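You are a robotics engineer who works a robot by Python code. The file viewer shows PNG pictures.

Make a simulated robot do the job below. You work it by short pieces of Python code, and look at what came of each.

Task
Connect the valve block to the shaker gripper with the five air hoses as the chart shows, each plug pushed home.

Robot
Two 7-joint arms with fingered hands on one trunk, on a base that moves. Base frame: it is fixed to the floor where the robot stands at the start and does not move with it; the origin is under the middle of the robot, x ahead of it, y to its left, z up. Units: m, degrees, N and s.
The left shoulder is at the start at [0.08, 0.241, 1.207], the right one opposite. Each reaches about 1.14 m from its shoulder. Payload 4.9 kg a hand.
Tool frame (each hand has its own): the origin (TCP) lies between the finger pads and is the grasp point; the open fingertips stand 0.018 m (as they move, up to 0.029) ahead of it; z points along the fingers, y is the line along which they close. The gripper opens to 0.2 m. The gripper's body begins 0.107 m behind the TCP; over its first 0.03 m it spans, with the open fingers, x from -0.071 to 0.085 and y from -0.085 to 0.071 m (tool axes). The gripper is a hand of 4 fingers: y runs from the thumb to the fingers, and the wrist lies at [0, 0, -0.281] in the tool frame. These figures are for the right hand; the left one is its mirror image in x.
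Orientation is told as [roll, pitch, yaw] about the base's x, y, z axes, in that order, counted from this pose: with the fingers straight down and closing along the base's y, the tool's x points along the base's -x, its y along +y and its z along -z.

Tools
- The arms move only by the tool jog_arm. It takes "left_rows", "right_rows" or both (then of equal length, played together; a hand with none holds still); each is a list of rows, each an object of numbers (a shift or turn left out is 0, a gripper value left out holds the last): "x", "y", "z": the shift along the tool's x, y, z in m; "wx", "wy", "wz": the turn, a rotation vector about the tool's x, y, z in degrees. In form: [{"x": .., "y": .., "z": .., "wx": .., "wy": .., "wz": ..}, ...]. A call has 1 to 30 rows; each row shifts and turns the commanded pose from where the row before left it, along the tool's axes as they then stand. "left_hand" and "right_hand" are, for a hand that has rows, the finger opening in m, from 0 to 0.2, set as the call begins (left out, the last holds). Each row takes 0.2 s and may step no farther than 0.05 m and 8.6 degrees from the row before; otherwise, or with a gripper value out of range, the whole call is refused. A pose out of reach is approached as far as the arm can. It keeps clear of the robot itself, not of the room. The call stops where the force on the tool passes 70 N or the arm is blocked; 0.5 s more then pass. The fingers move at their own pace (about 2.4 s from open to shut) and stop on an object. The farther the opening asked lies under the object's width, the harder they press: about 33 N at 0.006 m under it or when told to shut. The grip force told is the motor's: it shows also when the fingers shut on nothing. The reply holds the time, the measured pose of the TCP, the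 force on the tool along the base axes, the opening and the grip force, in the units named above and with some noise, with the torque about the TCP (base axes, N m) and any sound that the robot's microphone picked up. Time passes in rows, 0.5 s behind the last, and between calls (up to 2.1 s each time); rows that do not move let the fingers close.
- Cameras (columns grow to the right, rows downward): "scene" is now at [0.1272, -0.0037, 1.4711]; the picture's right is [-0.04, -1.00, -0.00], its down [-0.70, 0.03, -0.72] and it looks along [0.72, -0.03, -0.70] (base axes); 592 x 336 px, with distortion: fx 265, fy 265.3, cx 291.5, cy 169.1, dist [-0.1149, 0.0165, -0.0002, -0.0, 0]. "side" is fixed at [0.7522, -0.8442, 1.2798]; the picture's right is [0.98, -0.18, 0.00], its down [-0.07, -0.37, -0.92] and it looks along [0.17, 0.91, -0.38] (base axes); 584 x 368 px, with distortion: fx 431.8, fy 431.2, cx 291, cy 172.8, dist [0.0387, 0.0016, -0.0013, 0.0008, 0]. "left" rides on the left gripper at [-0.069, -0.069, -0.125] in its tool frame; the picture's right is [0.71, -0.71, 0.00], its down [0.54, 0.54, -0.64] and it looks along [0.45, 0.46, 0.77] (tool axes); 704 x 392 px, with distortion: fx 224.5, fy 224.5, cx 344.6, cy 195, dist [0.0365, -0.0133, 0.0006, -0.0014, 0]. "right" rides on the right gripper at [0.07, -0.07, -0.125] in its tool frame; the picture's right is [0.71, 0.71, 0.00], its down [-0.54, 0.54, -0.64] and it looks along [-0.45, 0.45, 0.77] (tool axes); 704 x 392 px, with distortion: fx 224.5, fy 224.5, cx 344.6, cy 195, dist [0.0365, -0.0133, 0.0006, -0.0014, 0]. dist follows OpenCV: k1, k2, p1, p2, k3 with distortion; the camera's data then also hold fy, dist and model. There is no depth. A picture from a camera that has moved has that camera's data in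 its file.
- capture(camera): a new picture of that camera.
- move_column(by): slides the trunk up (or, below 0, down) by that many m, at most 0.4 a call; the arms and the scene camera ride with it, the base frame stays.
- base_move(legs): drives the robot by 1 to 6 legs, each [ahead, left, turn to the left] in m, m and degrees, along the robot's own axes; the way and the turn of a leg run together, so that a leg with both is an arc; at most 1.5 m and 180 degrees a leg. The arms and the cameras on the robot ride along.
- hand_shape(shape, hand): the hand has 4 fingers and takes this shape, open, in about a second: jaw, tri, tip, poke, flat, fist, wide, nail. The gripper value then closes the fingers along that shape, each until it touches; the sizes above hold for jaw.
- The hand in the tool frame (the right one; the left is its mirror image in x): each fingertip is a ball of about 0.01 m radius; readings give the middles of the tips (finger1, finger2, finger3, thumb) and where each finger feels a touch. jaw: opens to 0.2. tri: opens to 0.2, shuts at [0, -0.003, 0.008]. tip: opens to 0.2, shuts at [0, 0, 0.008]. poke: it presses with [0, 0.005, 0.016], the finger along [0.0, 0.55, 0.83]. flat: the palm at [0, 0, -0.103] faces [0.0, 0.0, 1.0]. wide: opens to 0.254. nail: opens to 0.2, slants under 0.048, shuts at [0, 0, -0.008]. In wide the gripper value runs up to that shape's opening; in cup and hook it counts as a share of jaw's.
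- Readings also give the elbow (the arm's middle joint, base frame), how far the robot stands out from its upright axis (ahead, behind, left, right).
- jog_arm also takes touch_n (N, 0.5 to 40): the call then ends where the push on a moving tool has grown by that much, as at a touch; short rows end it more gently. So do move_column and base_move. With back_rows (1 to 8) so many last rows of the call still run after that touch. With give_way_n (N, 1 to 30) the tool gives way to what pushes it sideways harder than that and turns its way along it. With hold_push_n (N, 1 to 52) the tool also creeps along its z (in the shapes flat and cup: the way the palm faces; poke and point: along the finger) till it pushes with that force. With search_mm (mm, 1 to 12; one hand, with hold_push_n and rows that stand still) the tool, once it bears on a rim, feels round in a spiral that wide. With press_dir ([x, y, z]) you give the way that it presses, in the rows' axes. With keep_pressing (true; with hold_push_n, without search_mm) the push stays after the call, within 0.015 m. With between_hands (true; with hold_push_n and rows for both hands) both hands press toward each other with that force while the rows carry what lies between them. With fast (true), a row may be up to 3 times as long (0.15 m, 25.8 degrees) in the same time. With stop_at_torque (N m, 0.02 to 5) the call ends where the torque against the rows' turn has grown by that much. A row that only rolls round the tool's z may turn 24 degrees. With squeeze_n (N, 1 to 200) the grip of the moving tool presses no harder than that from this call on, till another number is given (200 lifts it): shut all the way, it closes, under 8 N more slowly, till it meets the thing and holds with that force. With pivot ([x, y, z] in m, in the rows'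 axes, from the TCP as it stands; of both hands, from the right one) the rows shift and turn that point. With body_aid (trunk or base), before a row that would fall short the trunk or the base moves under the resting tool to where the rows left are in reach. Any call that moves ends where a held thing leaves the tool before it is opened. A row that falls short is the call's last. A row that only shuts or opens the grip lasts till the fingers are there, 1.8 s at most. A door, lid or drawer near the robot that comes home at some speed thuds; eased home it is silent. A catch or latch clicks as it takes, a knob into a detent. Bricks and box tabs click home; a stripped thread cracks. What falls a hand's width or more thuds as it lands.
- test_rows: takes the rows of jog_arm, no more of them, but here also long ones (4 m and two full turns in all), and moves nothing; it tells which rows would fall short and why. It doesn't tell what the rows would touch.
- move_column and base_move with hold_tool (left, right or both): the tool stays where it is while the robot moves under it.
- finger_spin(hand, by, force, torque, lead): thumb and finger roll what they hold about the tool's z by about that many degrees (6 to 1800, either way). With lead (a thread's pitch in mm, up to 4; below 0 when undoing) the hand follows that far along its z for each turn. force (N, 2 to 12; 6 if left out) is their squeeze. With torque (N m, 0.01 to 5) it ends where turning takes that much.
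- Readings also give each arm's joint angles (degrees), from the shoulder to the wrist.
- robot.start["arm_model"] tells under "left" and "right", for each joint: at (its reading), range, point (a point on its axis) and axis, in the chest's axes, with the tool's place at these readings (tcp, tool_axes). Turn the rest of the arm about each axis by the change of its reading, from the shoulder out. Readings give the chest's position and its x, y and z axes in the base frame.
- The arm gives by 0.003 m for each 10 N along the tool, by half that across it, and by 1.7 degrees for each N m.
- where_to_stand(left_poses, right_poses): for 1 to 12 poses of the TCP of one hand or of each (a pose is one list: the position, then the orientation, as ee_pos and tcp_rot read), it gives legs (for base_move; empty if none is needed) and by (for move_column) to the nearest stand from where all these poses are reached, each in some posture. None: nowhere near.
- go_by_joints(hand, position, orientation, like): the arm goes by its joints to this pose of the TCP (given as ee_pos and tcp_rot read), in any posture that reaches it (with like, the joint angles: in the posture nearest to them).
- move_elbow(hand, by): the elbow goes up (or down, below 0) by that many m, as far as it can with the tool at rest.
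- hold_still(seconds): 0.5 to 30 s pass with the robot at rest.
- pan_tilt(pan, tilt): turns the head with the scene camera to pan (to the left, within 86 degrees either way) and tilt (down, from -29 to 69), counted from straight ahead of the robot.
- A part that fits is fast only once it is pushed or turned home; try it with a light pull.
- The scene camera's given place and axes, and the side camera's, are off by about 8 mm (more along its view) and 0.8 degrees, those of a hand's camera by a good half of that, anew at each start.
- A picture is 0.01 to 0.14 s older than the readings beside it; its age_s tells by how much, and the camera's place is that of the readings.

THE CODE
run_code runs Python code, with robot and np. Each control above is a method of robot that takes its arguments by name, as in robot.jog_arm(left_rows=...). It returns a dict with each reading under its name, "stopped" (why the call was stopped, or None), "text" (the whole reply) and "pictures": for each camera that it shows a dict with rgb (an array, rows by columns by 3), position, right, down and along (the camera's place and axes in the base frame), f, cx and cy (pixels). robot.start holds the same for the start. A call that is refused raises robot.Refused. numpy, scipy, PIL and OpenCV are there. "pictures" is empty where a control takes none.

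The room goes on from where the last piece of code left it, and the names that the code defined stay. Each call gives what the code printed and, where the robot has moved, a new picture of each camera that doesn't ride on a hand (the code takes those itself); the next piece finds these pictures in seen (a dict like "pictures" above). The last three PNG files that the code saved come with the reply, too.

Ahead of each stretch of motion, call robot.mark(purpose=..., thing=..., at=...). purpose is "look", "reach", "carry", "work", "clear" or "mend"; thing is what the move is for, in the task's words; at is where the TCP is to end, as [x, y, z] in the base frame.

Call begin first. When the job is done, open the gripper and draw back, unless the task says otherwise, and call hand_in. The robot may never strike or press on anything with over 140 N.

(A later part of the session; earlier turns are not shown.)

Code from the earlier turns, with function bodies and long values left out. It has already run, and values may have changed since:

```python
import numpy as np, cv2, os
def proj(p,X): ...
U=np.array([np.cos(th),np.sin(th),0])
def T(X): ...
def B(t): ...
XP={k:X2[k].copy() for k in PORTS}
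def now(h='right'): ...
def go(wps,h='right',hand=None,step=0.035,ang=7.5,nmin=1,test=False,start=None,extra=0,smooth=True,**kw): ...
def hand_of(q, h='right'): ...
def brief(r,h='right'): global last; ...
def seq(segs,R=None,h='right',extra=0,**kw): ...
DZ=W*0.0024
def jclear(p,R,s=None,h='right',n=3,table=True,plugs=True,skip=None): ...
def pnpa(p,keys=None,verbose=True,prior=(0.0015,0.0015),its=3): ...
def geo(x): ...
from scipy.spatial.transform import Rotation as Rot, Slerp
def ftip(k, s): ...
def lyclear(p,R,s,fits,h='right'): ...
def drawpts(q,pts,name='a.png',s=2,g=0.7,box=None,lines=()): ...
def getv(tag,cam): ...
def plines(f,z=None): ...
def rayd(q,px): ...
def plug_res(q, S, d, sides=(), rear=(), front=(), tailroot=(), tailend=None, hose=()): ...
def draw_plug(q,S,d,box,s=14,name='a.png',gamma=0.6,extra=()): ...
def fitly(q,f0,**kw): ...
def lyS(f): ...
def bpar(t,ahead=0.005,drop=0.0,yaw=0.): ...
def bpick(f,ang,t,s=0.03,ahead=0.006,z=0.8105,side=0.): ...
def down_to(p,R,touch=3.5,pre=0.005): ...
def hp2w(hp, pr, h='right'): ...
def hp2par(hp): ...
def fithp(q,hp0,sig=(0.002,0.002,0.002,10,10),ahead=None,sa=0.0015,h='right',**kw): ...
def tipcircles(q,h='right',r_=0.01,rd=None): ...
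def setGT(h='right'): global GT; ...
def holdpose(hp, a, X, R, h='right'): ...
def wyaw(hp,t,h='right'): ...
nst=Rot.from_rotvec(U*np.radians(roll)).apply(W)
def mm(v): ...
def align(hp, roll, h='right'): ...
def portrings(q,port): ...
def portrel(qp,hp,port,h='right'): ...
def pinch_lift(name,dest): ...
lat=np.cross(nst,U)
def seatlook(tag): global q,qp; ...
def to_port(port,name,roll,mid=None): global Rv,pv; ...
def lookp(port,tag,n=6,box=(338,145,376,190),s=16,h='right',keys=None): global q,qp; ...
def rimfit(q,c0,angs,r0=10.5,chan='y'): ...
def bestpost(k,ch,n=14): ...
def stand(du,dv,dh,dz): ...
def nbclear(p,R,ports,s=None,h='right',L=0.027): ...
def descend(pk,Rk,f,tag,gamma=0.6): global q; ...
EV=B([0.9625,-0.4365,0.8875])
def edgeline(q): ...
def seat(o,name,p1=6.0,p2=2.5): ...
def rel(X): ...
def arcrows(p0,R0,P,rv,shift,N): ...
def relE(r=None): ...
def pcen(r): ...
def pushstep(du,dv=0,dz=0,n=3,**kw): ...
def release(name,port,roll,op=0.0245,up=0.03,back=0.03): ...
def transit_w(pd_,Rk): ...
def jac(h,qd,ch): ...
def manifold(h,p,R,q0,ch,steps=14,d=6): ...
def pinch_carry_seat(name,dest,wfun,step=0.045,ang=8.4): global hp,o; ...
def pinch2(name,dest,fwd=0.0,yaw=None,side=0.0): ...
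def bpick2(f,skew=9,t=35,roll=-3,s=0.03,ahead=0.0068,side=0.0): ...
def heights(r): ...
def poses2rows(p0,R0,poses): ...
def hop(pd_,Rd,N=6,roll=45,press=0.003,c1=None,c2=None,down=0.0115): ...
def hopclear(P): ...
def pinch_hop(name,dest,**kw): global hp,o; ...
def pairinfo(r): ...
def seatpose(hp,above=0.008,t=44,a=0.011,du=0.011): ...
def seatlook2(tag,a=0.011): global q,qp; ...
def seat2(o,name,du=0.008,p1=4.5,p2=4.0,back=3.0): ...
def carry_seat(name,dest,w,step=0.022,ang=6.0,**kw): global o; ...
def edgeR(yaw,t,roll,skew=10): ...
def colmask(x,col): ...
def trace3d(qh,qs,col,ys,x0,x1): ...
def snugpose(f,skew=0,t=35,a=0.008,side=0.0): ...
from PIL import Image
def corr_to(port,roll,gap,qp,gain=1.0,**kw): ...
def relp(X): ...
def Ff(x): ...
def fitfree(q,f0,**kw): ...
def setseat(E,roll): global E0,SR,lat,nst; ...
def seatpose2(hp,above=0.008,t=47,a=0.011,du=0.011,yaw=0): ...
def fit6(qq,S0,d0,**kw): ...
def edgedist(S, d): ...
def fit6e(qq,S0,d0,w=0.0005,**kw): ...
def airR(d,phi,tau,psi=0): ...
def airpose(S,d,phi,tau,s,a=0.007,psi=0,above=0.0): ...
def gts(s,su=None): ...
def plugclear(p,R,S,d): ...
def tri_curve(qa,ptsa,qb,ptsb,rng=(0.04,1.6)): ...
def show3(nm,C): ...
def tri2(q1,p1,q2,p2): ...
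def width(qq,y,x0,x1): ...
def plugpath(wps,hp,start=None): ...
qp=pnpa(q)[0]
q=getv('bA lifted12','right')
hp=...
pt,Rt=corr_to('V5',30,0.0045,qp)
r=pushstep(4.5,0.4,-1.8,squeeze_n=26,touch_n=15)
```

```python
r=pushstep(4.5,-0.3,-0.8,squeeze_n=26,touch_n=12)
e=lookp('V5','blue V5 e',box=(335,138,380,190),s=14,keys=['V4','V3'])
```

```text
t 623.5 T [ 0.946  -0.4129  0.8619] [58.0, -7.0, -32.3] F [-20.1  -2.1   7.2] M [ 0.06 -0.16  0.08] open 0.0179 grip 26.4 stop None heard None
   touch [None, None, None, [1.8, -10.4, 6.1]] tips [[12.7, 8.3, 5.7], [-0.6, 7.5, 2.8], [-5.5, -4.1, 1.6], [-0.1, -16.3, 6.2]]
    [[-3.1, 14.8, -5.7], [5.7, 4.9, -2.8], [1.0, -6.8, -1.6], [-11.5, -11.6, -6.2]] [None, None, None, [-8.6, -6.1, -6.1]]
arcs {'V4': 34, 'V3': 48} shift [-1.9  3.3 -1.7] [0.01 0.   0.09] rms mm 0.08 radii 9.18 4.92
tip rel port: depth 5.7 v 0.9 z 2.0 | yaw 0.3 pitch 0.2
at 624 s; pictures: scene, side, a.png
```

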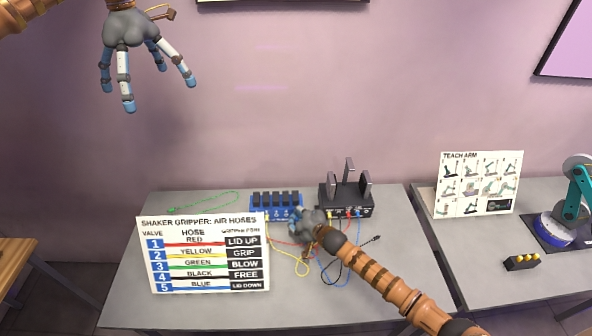

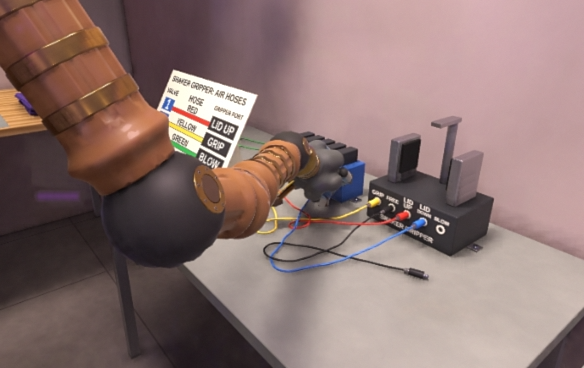

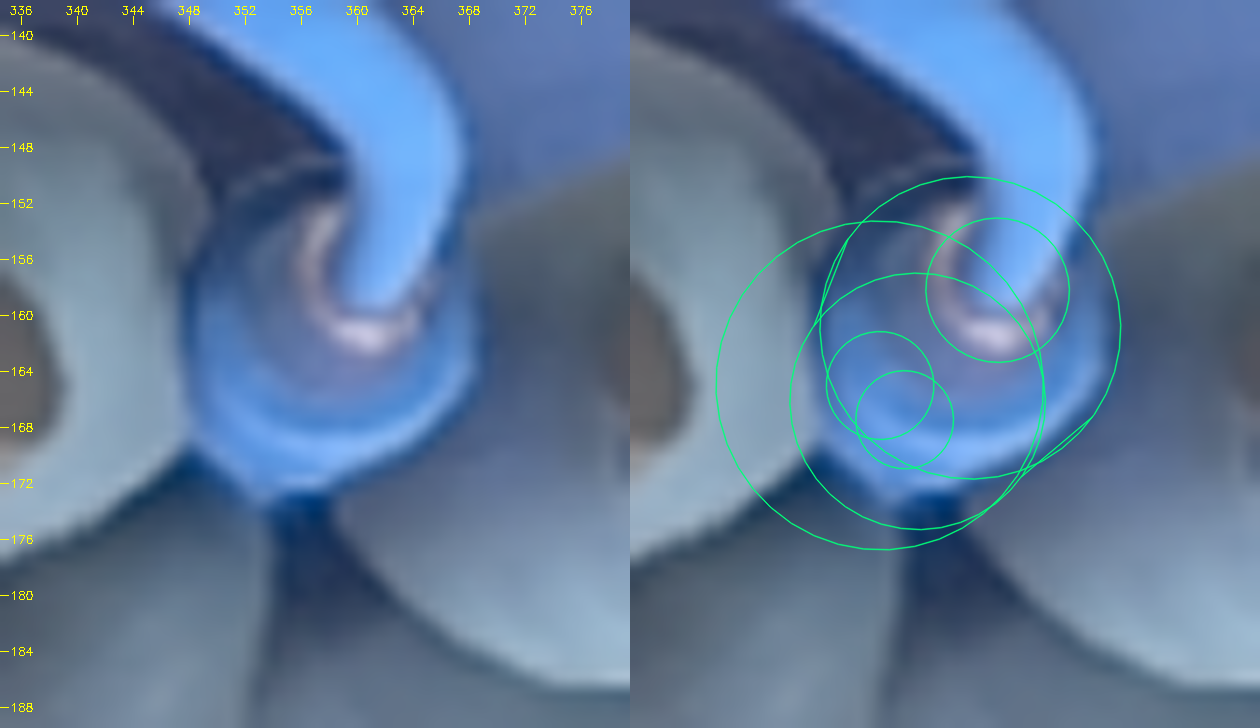

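```python
setGT(); pq,Rq=hand_of(qp); S,d=hp2w(hp,(pq,Rq)); P=S+0.012*d; ax=np.array([0,-0.866,-0.5])
for a in (0,6,12,18):
    Q=Rot.from_rotvec(B(ax)*a,degrees=True).as_matrix(); print(a,np.round(T(P+Q@(pq-P)-pq)*1000,1),jclear(P+Q@(pq-P)+DZ+0.003*U,Q@Rq,None,n=3))
r=seq([((-2.5,-0.3,0.3),5,tuple(ax*8))],extra=1,touch_n=12); pairinfo(r)
e=lookp('V5','blue V5 f',box=(335,138,380,190),s=14,keys=['V4','V3'])
```

```text
0 [0. 0. 0.] [(-2.1, 'valve', 'UL2'), (12.8, 'sol5', 'UL1'), (23.4, 'table', 'LR0')]
6 [-1.5  0.  -0. ] [(-0.3, 'valve', 'UL2'), (16.2, 'sol5', 'UL2'), (18.1, 'table', 'LR0')]
12 [-3.   0.1 -0.2] [(1.5, 'valve', 'UL2'), (10.3, 'table', 'cam'), (19.5, 'sol5', 'UL2')]
18 [-4.4  0.3 -0.4] [(-4.9, 'table', 'cam'), (3.4, 'valve', 'UL2'), (22.4, 'sol5', 'UL2')]
t 625.0 T [ 0.9466 -0.4129  0.8598] [63.8, -10.1, -37.2] F [-13.    3.1   3.3] M [0.03 0.03 0.15] open 0.0176 grip 25.9 stop None heard None
   touch [None, None, None, [1.2, -10.5, 5.9]] tips [[12.7, 8.3, 5.7], [-0.6, 7.5, 2.8], [-5.5, -4.1, 1.6], [-0.1, -16.3, 6.2]]
[[-3.1, 14.8, -5.7], [5.7, 4.9, -2.8], [1.0, -6.8, -1.6], [-11.5, -11.6, -6.2]] [None, None, None, [-8.3, -6.6, -5.9]] pair 27.7
arcs {'V4': 37, 'V3': 48} shift [-0.3  2.8 -3.2] [0.01 0.   0.02] rms mm 0.27 radii 9.15 5.00
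tip rel port: depth 6.9 v 0.1 z 2.9 | yaw -3.8 pitch 6.8
at 625 s; pictures: scene, side, a.png
```

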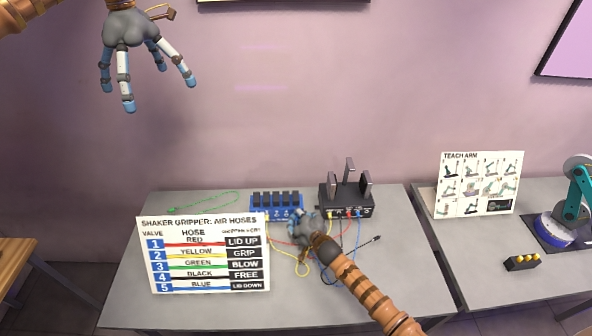

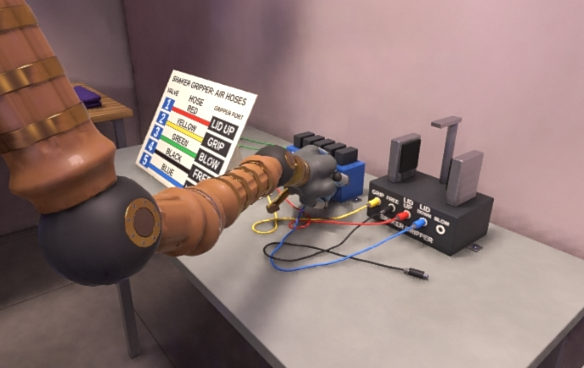

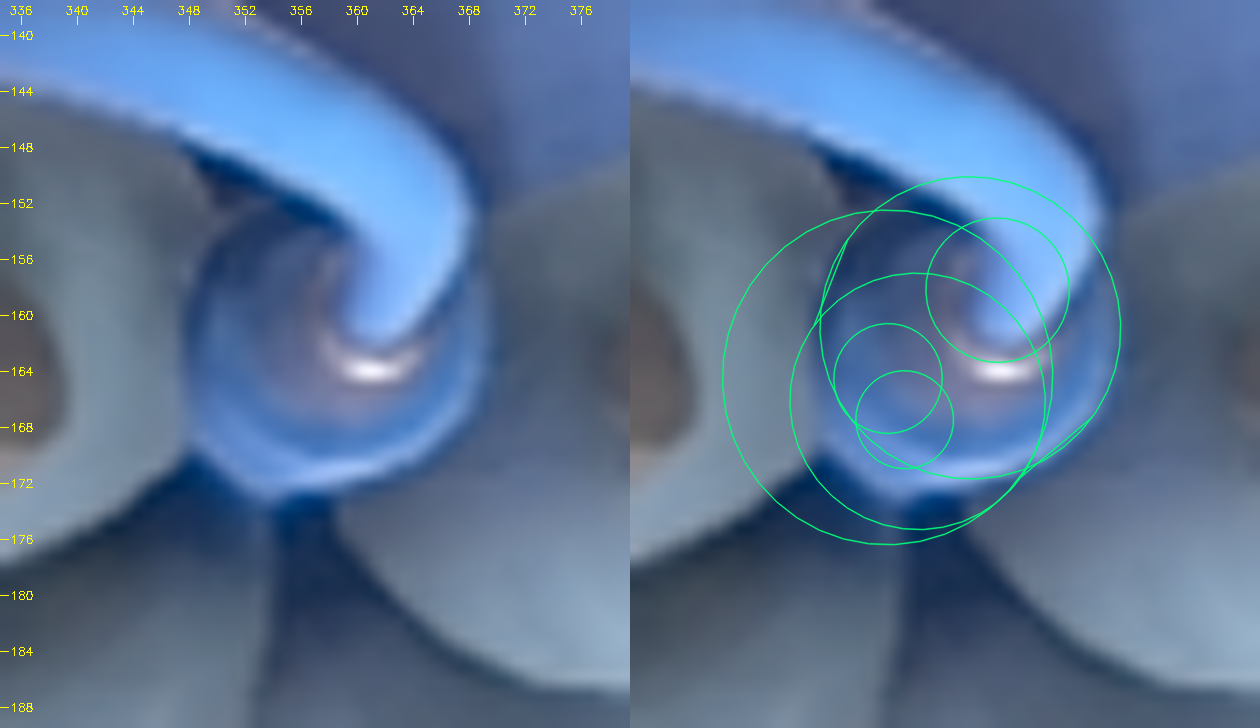

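```python
setGT(); pq,Rq=hand_of(qp); print(jclear(pq+DZ,Rq,None,n=4), T(XP['V5']))
for dd in (0.026,0.029,0.032): print(dd,np.round(proj(qp,XP['V5']-dd*U),1),np.round(proj(qp,XP['V5']-(dd+0.0105)*U),1))
hq=fithp(q,hp+np.array([0,0,0,0,-5]),ahead=0.011,sa=0.003,rear=[(347.7,161),(349.5,155.5),(358.5,171.9),(364.7,169.8),(369.3,161.5),(351,168.5)],front=[(349,169.5),(351.5,172),(354.5,172.9)],tailend=(361.3,159.5))
portrel(qp,hq,'V5'); S,d=hp2w(hq,(pq,Rq)); print('shoulder rel axis',np.round(T(S-XP['V5'])*1000,1))
for t_ in ('blue G4 d','blue G4 e','blue G4 f','blue G4 g','blue G4 h','blue G4 i','blue G4 j','blue V5 d','blue V5 e','blue V5 f'):
    try:
        qq=getv(t_,'right'); rd=qq['read']; port=t_.split()[1]; qz=pnpa(qq,verbose=False,keys=['G5','V5','V4','V3'] if port=='G4' else ['V4','V3'])[0]; pz,Rz=hand_of(qz)
        tp=T(np.array(rd['right_fingertips'])@Rz.T+pz-XP[port])*1000
        print(t_,np.round(T(np.array(rd['right_force'])),1),rd.get('heard'),np.round(tp,1).tolist(),[x is not None for x in rd['right_touch']])
    except Exception as ex: print(t_,'-',ex)
```

```text
[(1.8, 'valve', 'UL2'), (15.0, 'table', 'LR0'), (19.0, 'sol5', 'UL2'), (31.7, 'sol4', 'UL1')] [ 0.9624 -0.407   0.8471]
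0.026 [[356.3 164.5]] [[358.1 164.4]]
0.029 [[356.8 164.4]] [[358.6 164.4]]
0.032 [[357.3 164.4]] [[359.2 164.4]]
hp [-19.7   4.    2.1  -4.2 -54.4] sd [1.  0.1 1.5 1.5 0.6] | pinch ahead of shoulder 13.8, axis below tip line 5.5 | world yaw -1.6 pitch 3.4 rms 0.30
tip rel port: depth 5.3 v 1.3 z 0.7 | yaw -1.4 pitch 3.2
shoulder rel axis [-29.6   2.1  -1.3]
blue G4 d [-5.4 -2.5  3.4] None [[-19.7, 8.1, 12.7], [-12.9, -4.9, 18.4], [-13.3, -15.9, 8.9], [-20.5, -12.2, -5.5]] [True, False, True, True]
blue G4 e [-14.3  -3.5   1.6] None [[-17.3, 7.8, 13.6], [-11.8, -4.8, 17.6], [-11.8, -15.9, 10.7], [-18.1, -12.4, -4.7]] [True, False, False, True]
blue G4 f [-14.3  -4.9   8.3] None [[-17.1, 7.9, 13.3], [-11.8, -4.4, 18.5], [-12.3, -16.3, 9.5], [-17.9, -12.3, -4.9]] [True, False, True, True]
blue G4 g [-9.  -1.6  2.7] None [[-14.7, 8.2, 11.9], [-10.7, -4.8, 16.8], [-10.9, -15.8, 8.2], [-14.9, -11.6, -6.7]] [True, False, False, True]
blue G4 h [-14.9  -3.6   1.2] None [[-15.2, 8.4, 12.3], [-11.4, -4.0, 16.9], [-11.5, -15.6, 8.6], [-15.5, -11.4, -6.3]] [True, False, False, True]
no arcs
blue G4 i [-15.3  -1.8  -0.7] snap [[-14.0, 6.8, 16.1], [-11.1, -6.0, 20.2], [-11.2, -16.1, 12.0], [-13.7, -13.4, -2.0]] [True, False, False, True]
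blue G4 j - list index out of range
blue V5 d [-9.4 -0.2  3.8] None [[-16.3, 6.1, 14.2], [-11.4, -7.2, 18.2], [-15.7, -15.5, 8.2], [-19.9, -13.5, -5.1]] [True, False, False, True]
blue V5 e [-20.1  -2.1   7.2] None [[-15.1, 6.6, 14.8], [-11.1, -6.2, 17.3], [-14.5, -15.0, 8.8], [-18.6, -13.0, -4.5]] [False, False, False, True]
blue V5 f [-13.    3.1   3.3] None [[-14.8, 7.2, 13.1], [-12.0, -5.8, 16.1], [-15.0, -14.4, 7.3], [-17.5, -12.2, -6.5]] [False, False, False, True]
at 625 s; pictures: none, as the robot has not moved
```

```python
robot.mark(purpose='mend',thing='second blue hose plug in valve 5: grip farther back',at=(now('right')[0]-0.005*U).tolist())
r=seq([((-4.3,-0.4,3.0),3),((0,0,0),1)],squeeze_n=1.5); pairinfo(r)
e=lookp('V5','blue V5 g',box=(335,138,380,190),s=14,keys=['V4','V3'])
pz,Rz=hand_of(qp); print(np.round(T(np.array(last['right_fingertips'])@Rz.T+pz-XP['V5'])*1000,1).tolist())
for dd in (0.026,0.032): print(dd,np.round(proj(qp,XP['V5']-dd*U),1),np.round(proj(qp,XP['V5']-(dd+0.0105)*U),1))
```

```text
t 626.3 T [ 0.9464 -0.4157  0.8607] [63.8, -10.1, -37.5] F [-5.5 -0.1  2.2] M [0.03 0.02 0.  ] open 0.0169 grip 2.1 stop None heard None
   touch [[12.0, 1.1, 7.9], [-2.7, 5.7, 10.2], [-11.8, 2.5, 8.0], [4.8, -11.4, 7.8]] tips [[16.6, 6.3, 7.2], [-0.1, 9.6, 4.0], [-11.3, -3.4, 4.2], [-0.2, -17.6, 7.1]]
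[[-7.3, 16.2, -7.2], [6.9, 6.7, -4.0], [5.6, -10.4, -4.2], [-12.3, -12.6, -7.1]] [[-7.7, 9.3, -7.9], [5.9, 2.1, -10.2], [10.1, -6.6, -8.0], [-11.5, -4.7, -7.8]] pair 29.2
arcs {'V4': 35, 'V3': 48} shift [ 0.2  3.2 -2.8] [0.01 0.   0.02] rms mm 0.06 radii 9.14 5.03
tip rel port: depth 6.5 v -2.0 z 5.4 | yaw -4.1 pitch 6.8
[[-16.2, 8.6, 12.5], [-11.0, -6.3, 19.8], [-10.7, -20.5, 10.2], [-17.6, -14.4, -5.5]]
0.026 [[357.  159.7]] [[358.7 159.4]]
0.032 [[357.9 159.5]] [[359.7 159.2]]
at 626 s; pictures: scene, side, a.png
```

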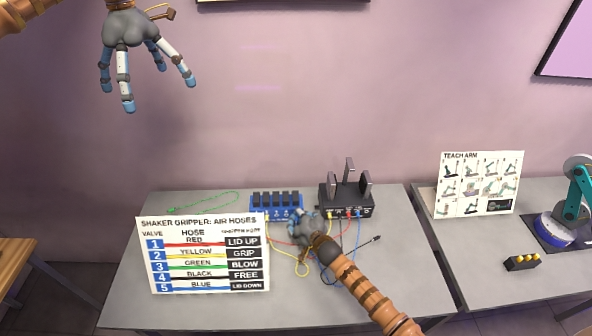

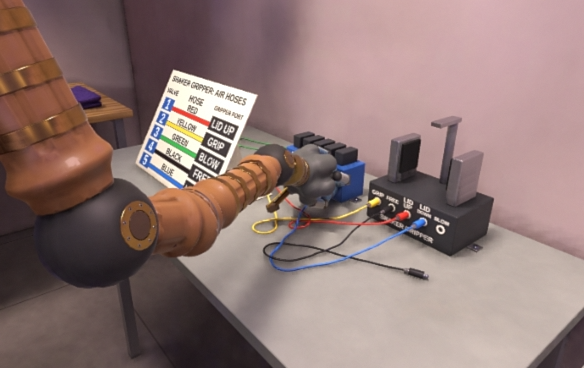

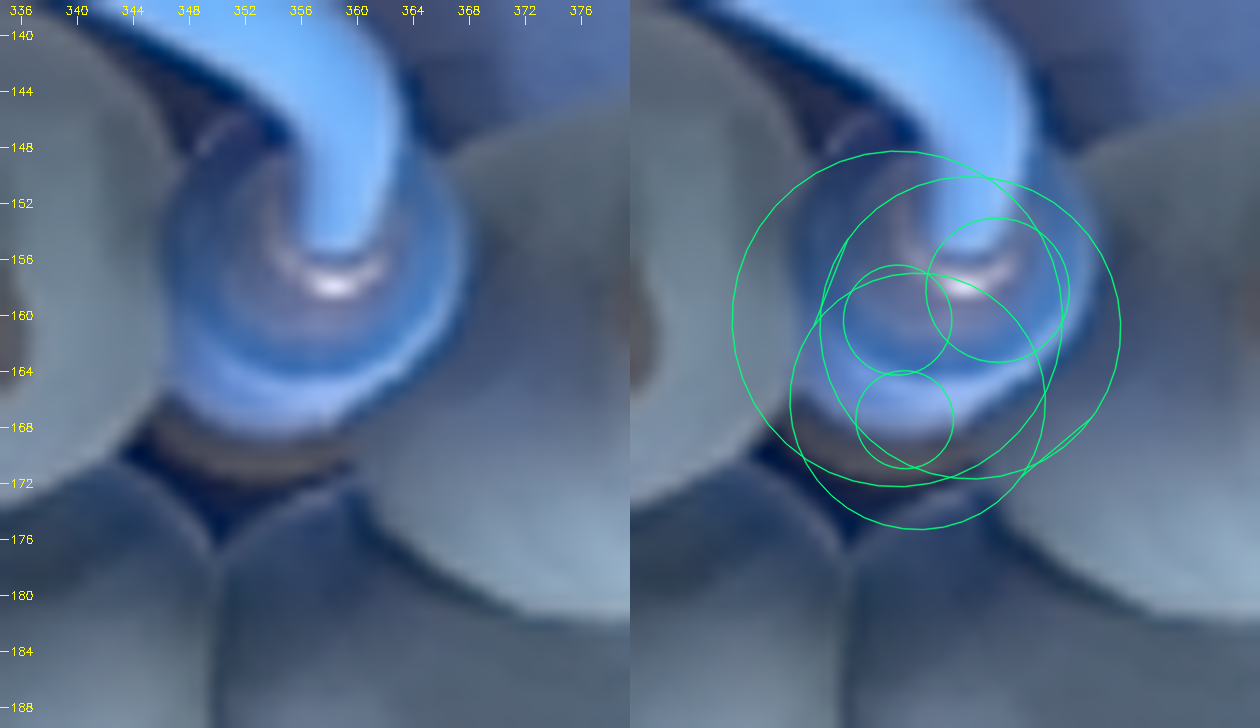

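```python
r=seq([((-3,0,0),2),((-4.5,0,0),4)],squeeze_n=1.2,extra=1); pairinfo(r)
e=lookp('V5','blue V5 h',box=(335,138,380,190),s=14,keys=['V4','V3'])
pz,Rz=hand_of(qp); print(np.round(T(np.array(last['right_fingertips'])@Rz.T+pz-XP['V5'])*1000,1).tolist())
for dd in (0.026,0.032): print(dd,np.round(proj(qp,XP['V5']-dd*U),1),np.round(proj(qp,XP['V5']-(dd+0.0105)*U),1))
```

```text
t 627.9 T [ 0.9404 -0.4152  0.8608] [63.9, -10.2, -37.7] F [ 1.6 -0.2  2.3] M [ 0.03 -0.04 -0.02] open 0.0171 grip 1.3 stop None heard None
   touch [[14.2, -2.4, 9.4], None, None, [5.9, -13.7, 9.1]] tips [[16.7, 5.4, 6.5], [-0.3, 15.5, 7.3], [-15.1, 0.3, 7.0], [-0.4, -19.2, 7.7]]
[[-8.0, 15.6, -6.5], [11.2, 10.7, -7.3], [10.9, -10.5, -7.0], [-13.3, -13.9, -7.7]] [[-11.7, 8.3, -9.4], None, None, [-13.9, -5.5, -9.1]] pair 30.0
arcs {'V4': 30, 'V3': 48} shift [-0.4  3.4 -1.7] [0.01 0.01 0.03] rms mm 0.25 radii 9.14 5.01
tip rel port: depth 0.9 v -2.5 z 5.1 | yaw -4.2 pitch 7.0
[[-22.6, 7.7, 11.6], [-11.7, -4.0, 23.2], [-11.1, -22.4, 12.6], [-23.1, -15.4, -7.5]]
0.026 [[357. 160.]] [[358.6 159.8]]
0.032 [[357.9 159.9]] [[359.6 159.6]]
at 628 s; pictures: scene, side, a.png
```

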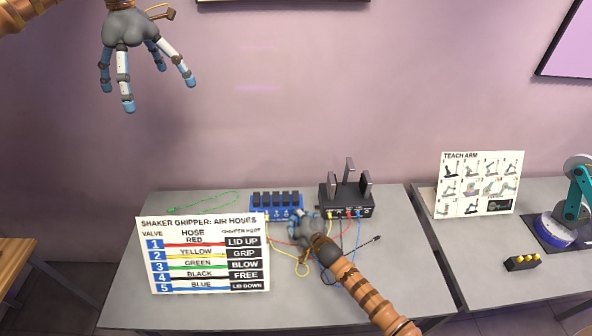

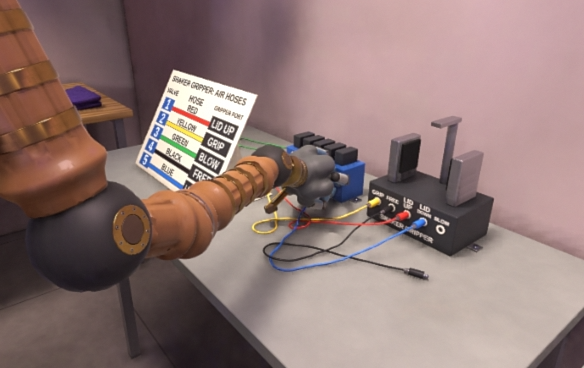

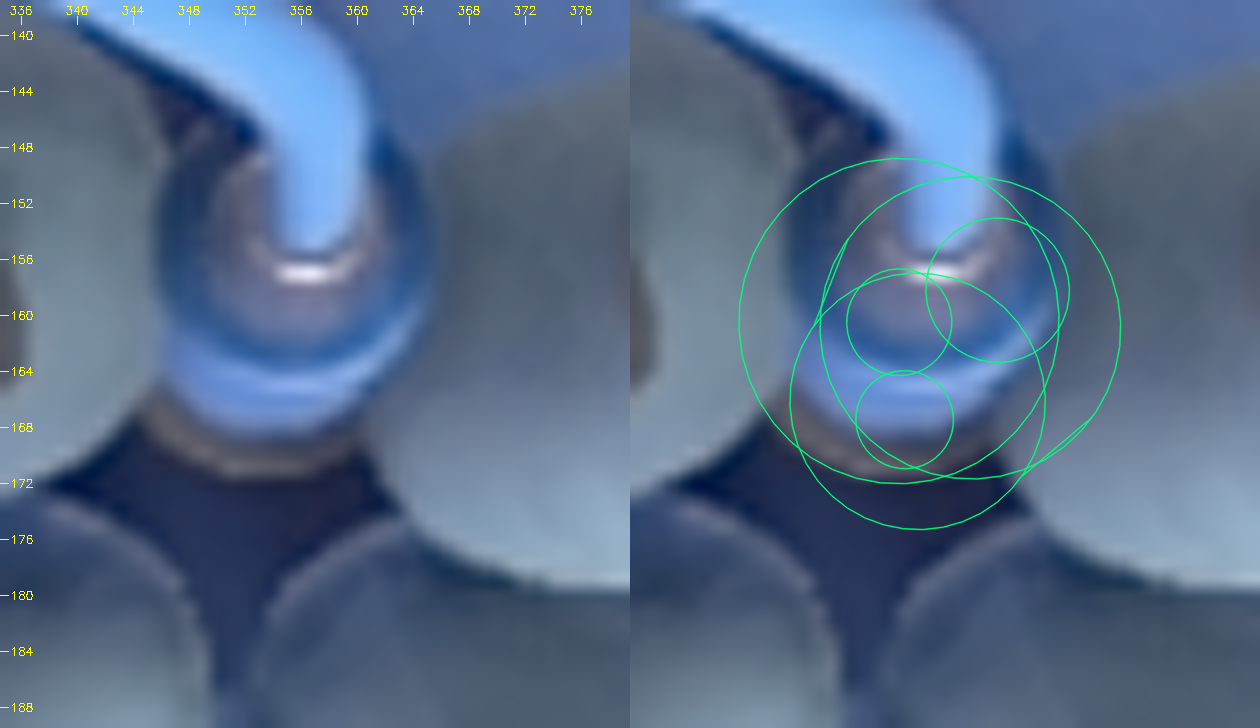

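```python
setseat(EV,30)
r=seq([(mm(-0.0035*nst+0.0005*lat+0.0005*U),4)],squeeze_n=1.0,extra=1,touch_n=4); pairinfo(r)
e=lookp('V5','blue V5 i',box=(335,138,380,190),s=14,keys=['V4','V3'])
pz,Rz=hand_of(qp); print(np.round(T(np.array(last['right_fingertips'])@Rz.T+pz-XP['V5'])*1000,1).tolist())
for dd in (0.026,0.032): print(dd,np.round(proj(qp,XP['V5']-dd*U),1),np.round(proj(qp,XP['V5']-(dd+0.0105)*U),1))
```

```text
t 629.2 T [ 0.9404 -0.4149  0.8605] [63.9, -10.2, -37.7] F [ 0.1 -1.1  3.6] M [-0.01 -0.03 -0.01] open 0.0168 grip 1.0 stop stopped in row 4 (right hand): the force on the tool changed by as much as was asked; the commanded pose now lies on the row's line, as far along as the tool got heard None
   touch [[14.1, -2.3, 8.7], [-5.7, 13.4, 17.1], None, [6.2, -13.4, 9.7]] tips [[16.7, 5.4, 6.5], [-0.2, 15.9, 6.8], [-15.1, 0.3, 7.0], [-0.4, -19.2, 7.7]]
[[-8.0, 15.6, -6.5], [11.4, 11.1, -6.8], [10.9, -10.5, -7.0], [-13.3, -13.9, -7.7]] [[-11.6, 8.3, -8.7], [13.5, 5.4, -17.1], None, [-13.9, -5.1, -9.7]] pair 30.0
arcs {'V4': 29, 'V3': 48} shift [-0.5  3.3 -1.7] [0.01 0.01 0.01] rms mm 0.23 radii 9.15 5.02
tip rel port: depth 0.8 v -2.1 z 4.8 | yaw -4.2 pitch 6.9
[[-22.7, 8.1, 11.4], [-12.1, -3.6, 23.5], [-11.3, -22.0, 12.4], [-23.2, -15.0, -7.8]]
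0.026 [[356.7 160.6]] [[358.3 160.4]]
0.032 [[357.6 160.5]] [[359.3 160.3]]
at 629 s; pictures: scene, side, a.png
```

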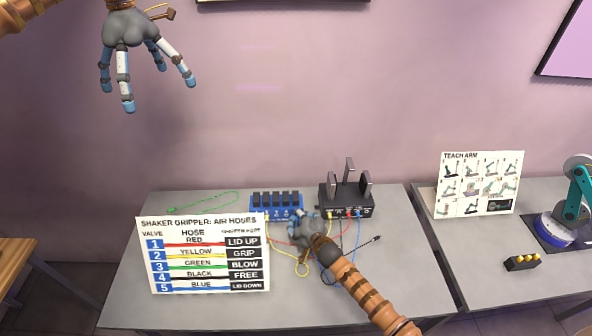

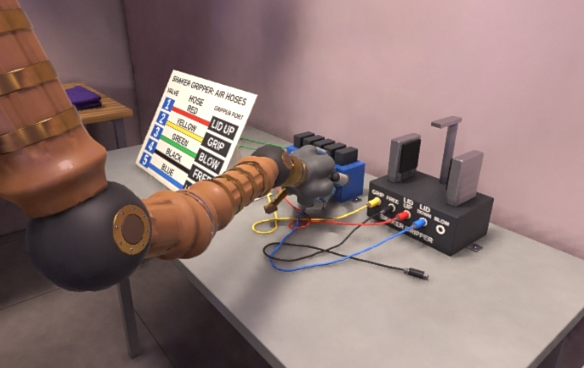

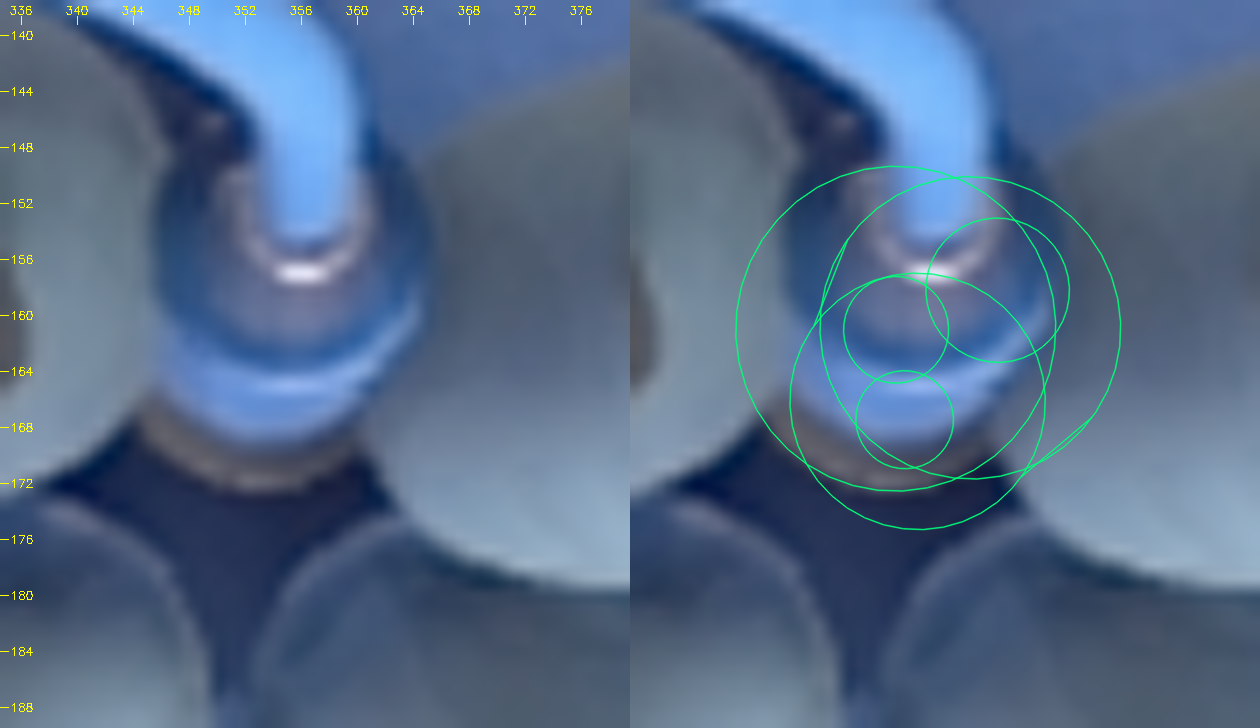

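```python
r=seq([(mm(0.0012*nst-0.0008*U),3,tuple(ax*4))],right_hand=0.0215,squeeze_n=8,extra=1); pairinfo(r)
e=lookp('V5','blue V5 j',box=(335,138,380,190),s=14,keys=['V4','V3'])
pz,Rz=hand_of(qp); print(np.round(T(np.array(last['right_fingertips'])@Rz.T+pz-XP['V5'])*1000,1).tolist()); setGT(); print(jclear(pz+DZ,Rz,None,n=4))
for dd in (0.026,0.032): print(dd,np.round(proj(qp,XP['V5']-dd*U),1),np.round(proj(qp,XP['V5']-(dd+0.0105)*U),1))
```

```text
t 630.4 T [ 0.9376 -0.4141  0.8614] [66.8, -11.5, -40.2] F [-1.5  0.9  1.1] M [0.04 0.01 0.03] open 0.0228 grip 0.0 stop None heard None
   touch [[16.4, -4.6, 8.2], None, [-17.1, 4.7, 18.9], [7.3, -14.8, 9.3]] tips [[22.1, -0.5, 7.6], [-0.2, 20.1, 8.1], [-18.9, -0.2, 8.5], [-0.2, -21.3, 8.0]]
[[-16.0, 15.3, -7.6], [14.4, 14.1, -8.1], [13.2, -13.5, -8.5], [-14.9, -15.2, -8.0]] [[-14.8, 8.3, -8.2], None, [15.4, -8.8, -18.9], [-15.6, -5.3, -9.3]] pair 30.5
arcs {'V4': 11, 'V3': 48} shift [-0.1  4.  -3.2] [0.02 0.01 0.01] rms mm 0.10 radii 9.11 5.01
tip rel port: depth -0.1 v -2.6 z 7.2 | yaw -6.3 pitch 10.1
[[-26.4, 11.8, 5.6], [-11.7, -1.8, 28.4], [-10.8, -25.2, 13.8], [-24.3, -15.1, -8.7]]
[(0.5, 'valve', 'UR2'), (12.6, 'table', 'LR0'), (17.6, 'sol5', 'UL2'), (29.8, 'sol4', 'UL2')]
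0.026 [[355.4 159.8]] [[356.8 160.6]]
0.032 [[356.2 160.3]] [[357.7 161.2]]
at 630 s; pictures: scene, side, a.png
```

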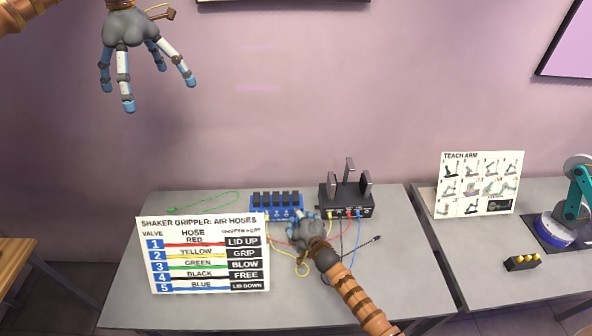

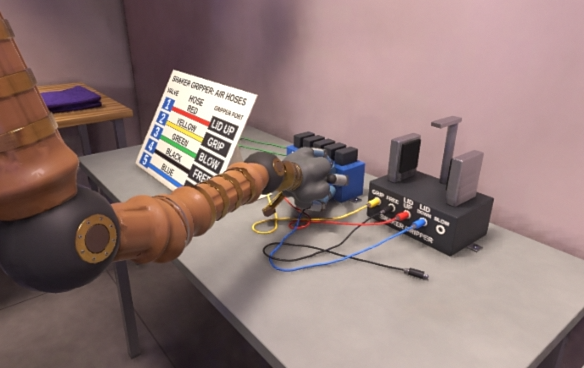

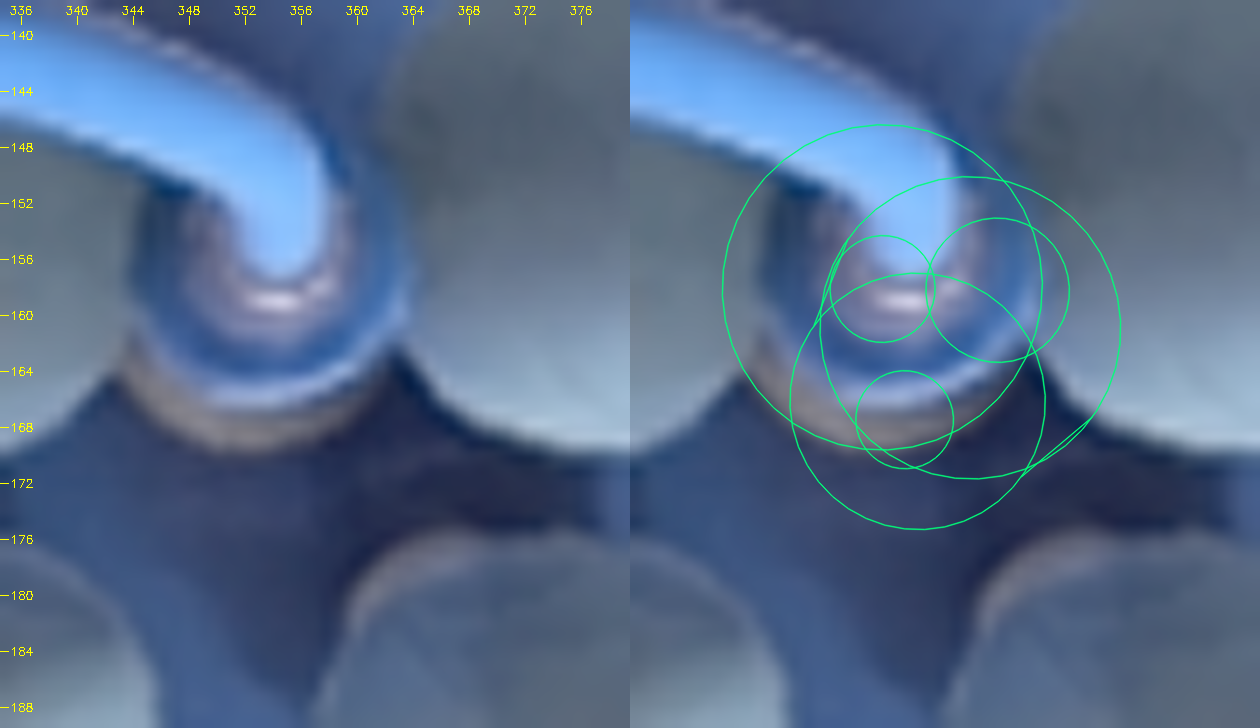

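```python
r=seq([(mm(-0.002*nst+0.0015*U),3)],right_hand=0.0125,squeeze_n=12,extra=1); pairinfo(r)
def stat(tag,port='V5',keys=['V4','V3']):
    global e,pz,Rz
    e=lookp(port,tag,box=(335,138,380,190),s=14,keys=keys)
    pz,Rz=hand_of(qp); print(np.round(T(np.array(last['right_fingertips'])@Rz.T+pz-XP[port])*1000,1).tolist()); setGT(); print(jclear(pz+DZ,Rz,None,n=3,skip=port))
    for dd in (0.026,0.032): print(dd,np.round(proj(qp,XP[port]-dd*U),1),np.round(proj(qp,XP[port]-(dd+0.0105)*U),1))
stat('blue V5 k')
```

```text
t 631.4 T [ 0.9395 -0.4132  0.8586] [66.8, -11.6, -40.0] F [-3.  -0.3 -0.5] M [0.   0.01 0.04] open 0.0217 grip 12.2 stop None heard None
   touch [[13.2, -0.2, 6.9], None, None, [3.6, -11.1, 5.4]] tips [[19.4, 3.8, 5.7], [1.9, 9.3, 1.5], [-8.6, -1.9, 1.9], [-0.1, -16.1, 6.5]]
[[-11.0, 16.4, -5.7], [5.2, 7.9, -1.5], [4.7, -7.4, -1.9], [-11.3, -11.5, -6.5]] [[-9.5, 9.2, -6.9], None, None, [-10.4, -5.3, -5.4]] pair 27.9
arcs {'V4': 21, 'V3': 48} shift [ 0.4  2.4 -3.1] [0.01 0.   0.01] rms mm 0.07 radii 9.13 4.99
tip rel port: depth 0.9 v -1.6 z 4.2 | yaw -6.1 pitch 10.1
[[-24.8, 11.1, 7.8], [-20.5, -4.1, 17.9], [-19.7, -17.2, 9.9], [-23.1, -12.8, -6.4]]
[(9.5, 'valve', 'UR2'), (10.1, 'table', 'cam'), (27.6, 'sol5', 'UL2')]
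0.026 [[356.5 164.3]] [[358.  165.4]]
0.032 [[357.3 164.9]] [[359.  166.2]]
at 631 s; pictures: scene, side, a.png
```

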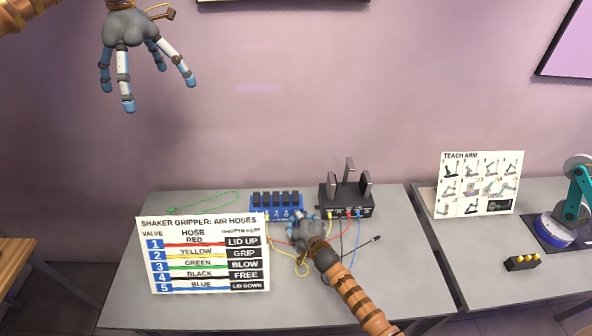

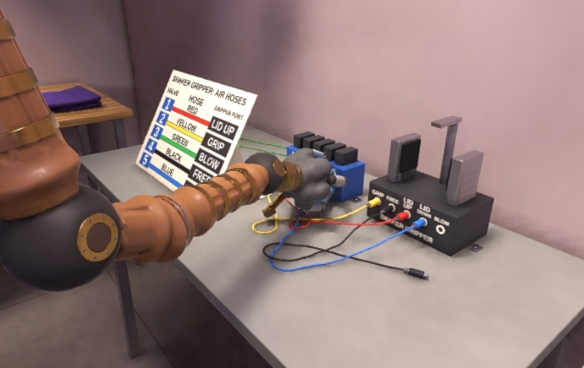

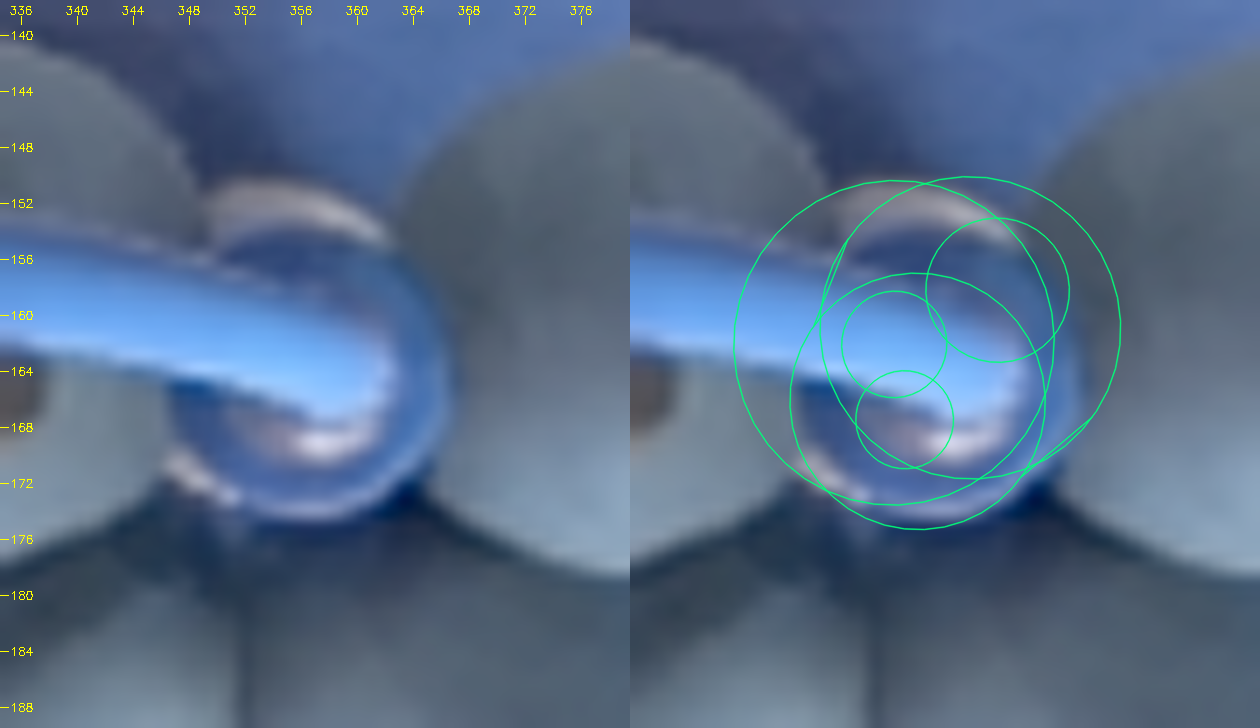

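```python
robot.mark(purpose='work',thing='second blue hose plug into valve 5',at=(now('right')[0]+0.005*U).tolist())
r=seq([((0.5,0,0),1),((5,0,0),3)],right_hand=0.008,squeeze_n=24,touch_n=15,extra=1); pairinfo(r)
stat('blue V5 l')
```

```text
t 632.9 T [ 0.9419 -0.4132  0.8595] [66.8, -11.6, -40.0] F [-8.7  0.9  2.6] M [0.01 0.02 0.11] open 0.0211 grip 24.1 stop None heard None
   touch [[13.3, 1.3, 6.0], None, None, [3.5, -10.6, 5.5]] tips [[17.0, 5.4, 6.4], [3.0, 7.4, 1.5], [-6.9, -3.2, 1.6], [-0.1, -16.1, 6.5]]
[[-8.2, 15.8, -6.4], [3.1, 7.4, -1.5], [2.6, -7.1, -1.6], [-11.3, -11.5, -6.5]] [[-8.5, 10.3, -6.0], None, None, [-10.0, -5.0, -5.5]] pair 27.5
arcs {'V4': 24, 'V3': 48} shift [ 1.1  3.8 -2.8] [0.01 0.   0.02] rms mm 0.06 radii 9.17 4.98
tip rel port: depth 3.2 v -1.3 z 4.4 | yaw -6.0 pitch 10.1
[[-20.5, 9.9, 9.6], [-19.2, -3.5, 16.2], [-18.7, -15.8, 8.7], [-20.7, -12.5, -6.2]]
[(8.4, 'valve', 'UR2'), (10.4, 'table', 'cam'), (26.3, 'sol5', 'UL2')]
0.026 [[356.2 164.5]] [[357.8 165.6]]
0.032 [[357.1 165.1]] [[358.8 166.3]]
at 633 s; pictures: scene, side, a.png
```

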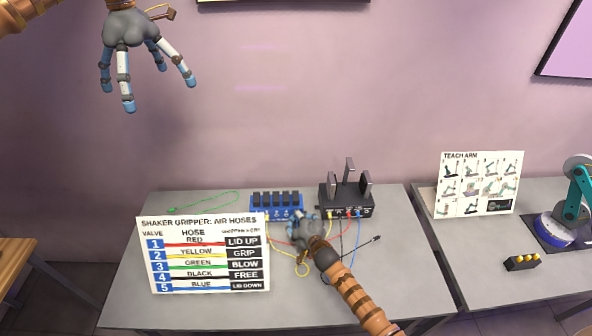

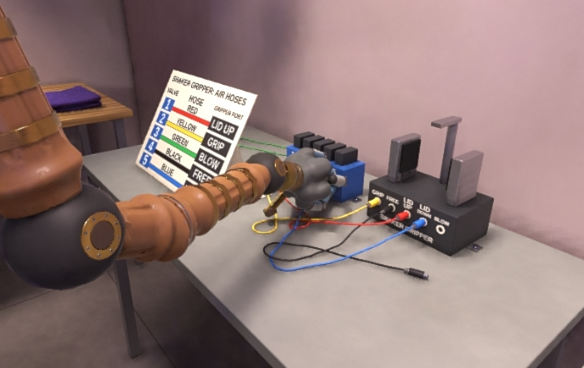

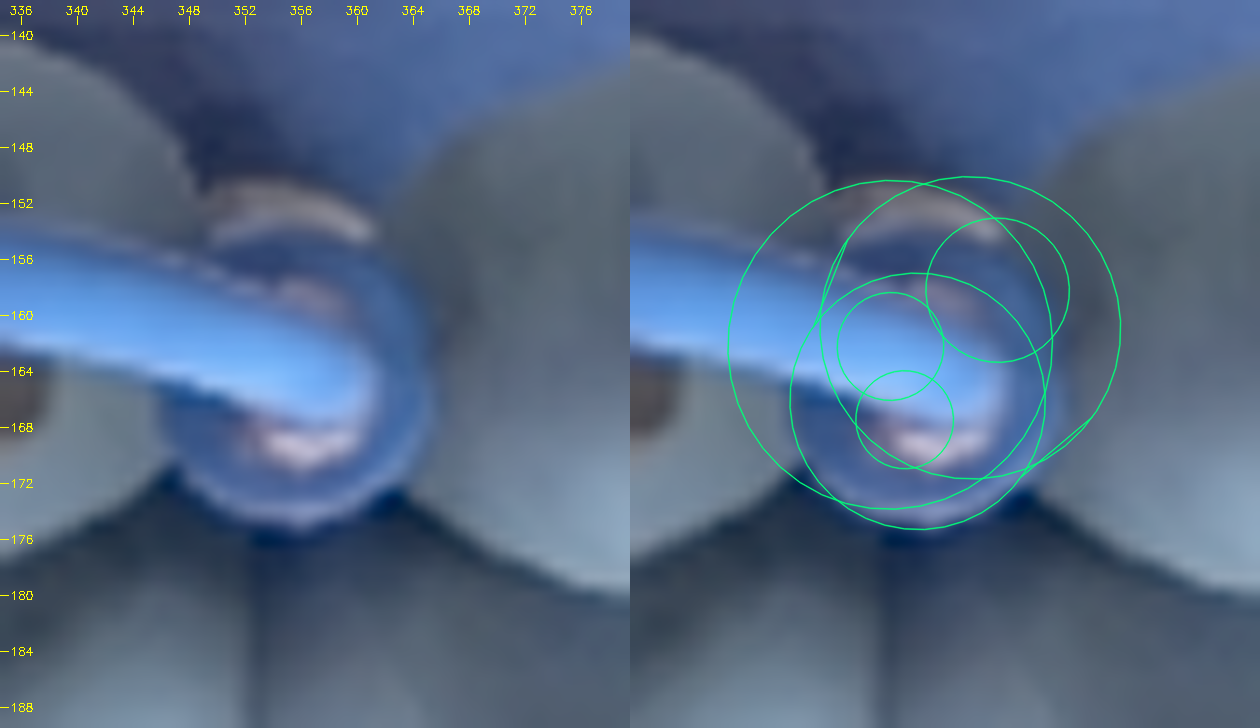

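```python
r=pushstep(4.5,0,0,squeeze_n=26,touch_n=12)
stat('blue V5 m')
```

```text
t 633.9 T [ 0.9445 -0.4128  0.8597] [66.7, -11.6, -40.0] F [-14.7  -0.3   1.4] M [-0.01  0.05  0.13] open 0.0211 grip 25.7 stop None heard snap
   touch [[13.1, 0.2, 6.3], None, None, [2.5, -10.8, 6.2]] tips [[16.8, 3.9, 6.1], [3.0, 7.4, 1.5], [-5.9, -3.6, 1.4], [-0.1, -16.1, 6.5]]
    [[-9.1, 14.6, -6.1], [3.1, 7.4, -1.5], [1.6, -6.7, -1.4], [-11.3, -11.5, -6.5]] [[-9.1, 9.4, -6.3], None, None, [-9.4, -5.9, -6.2]]
arcs {'V4': 26, 'V3': 48} shift [-0.3  3.  -3.6] [0.01 0.   0.02] rms mm 0.06 radii 9.12 5.01
tip rel port: depth 6.8 v -0.9 z 5.0 | yaw -6.0 pitch 10.0
[[-17.6, 9.6, 9.1], [-15.6, -3.0, 16.9], [-15.8, -14.7, 8.8], [-17.2, -12.1, -5.6]]
[(5.4, 'valve', 'UL2'), (11.1, 'table', 'cam'), (22.6, 'sol5', 'UL2')]
0.026 [[355.7 164.3]] [[357.3 165.4]]
0.032 [[356.6 164.9]] [[358.3 166.2]]
at 634 s; pictures: scene, side, a.png
```

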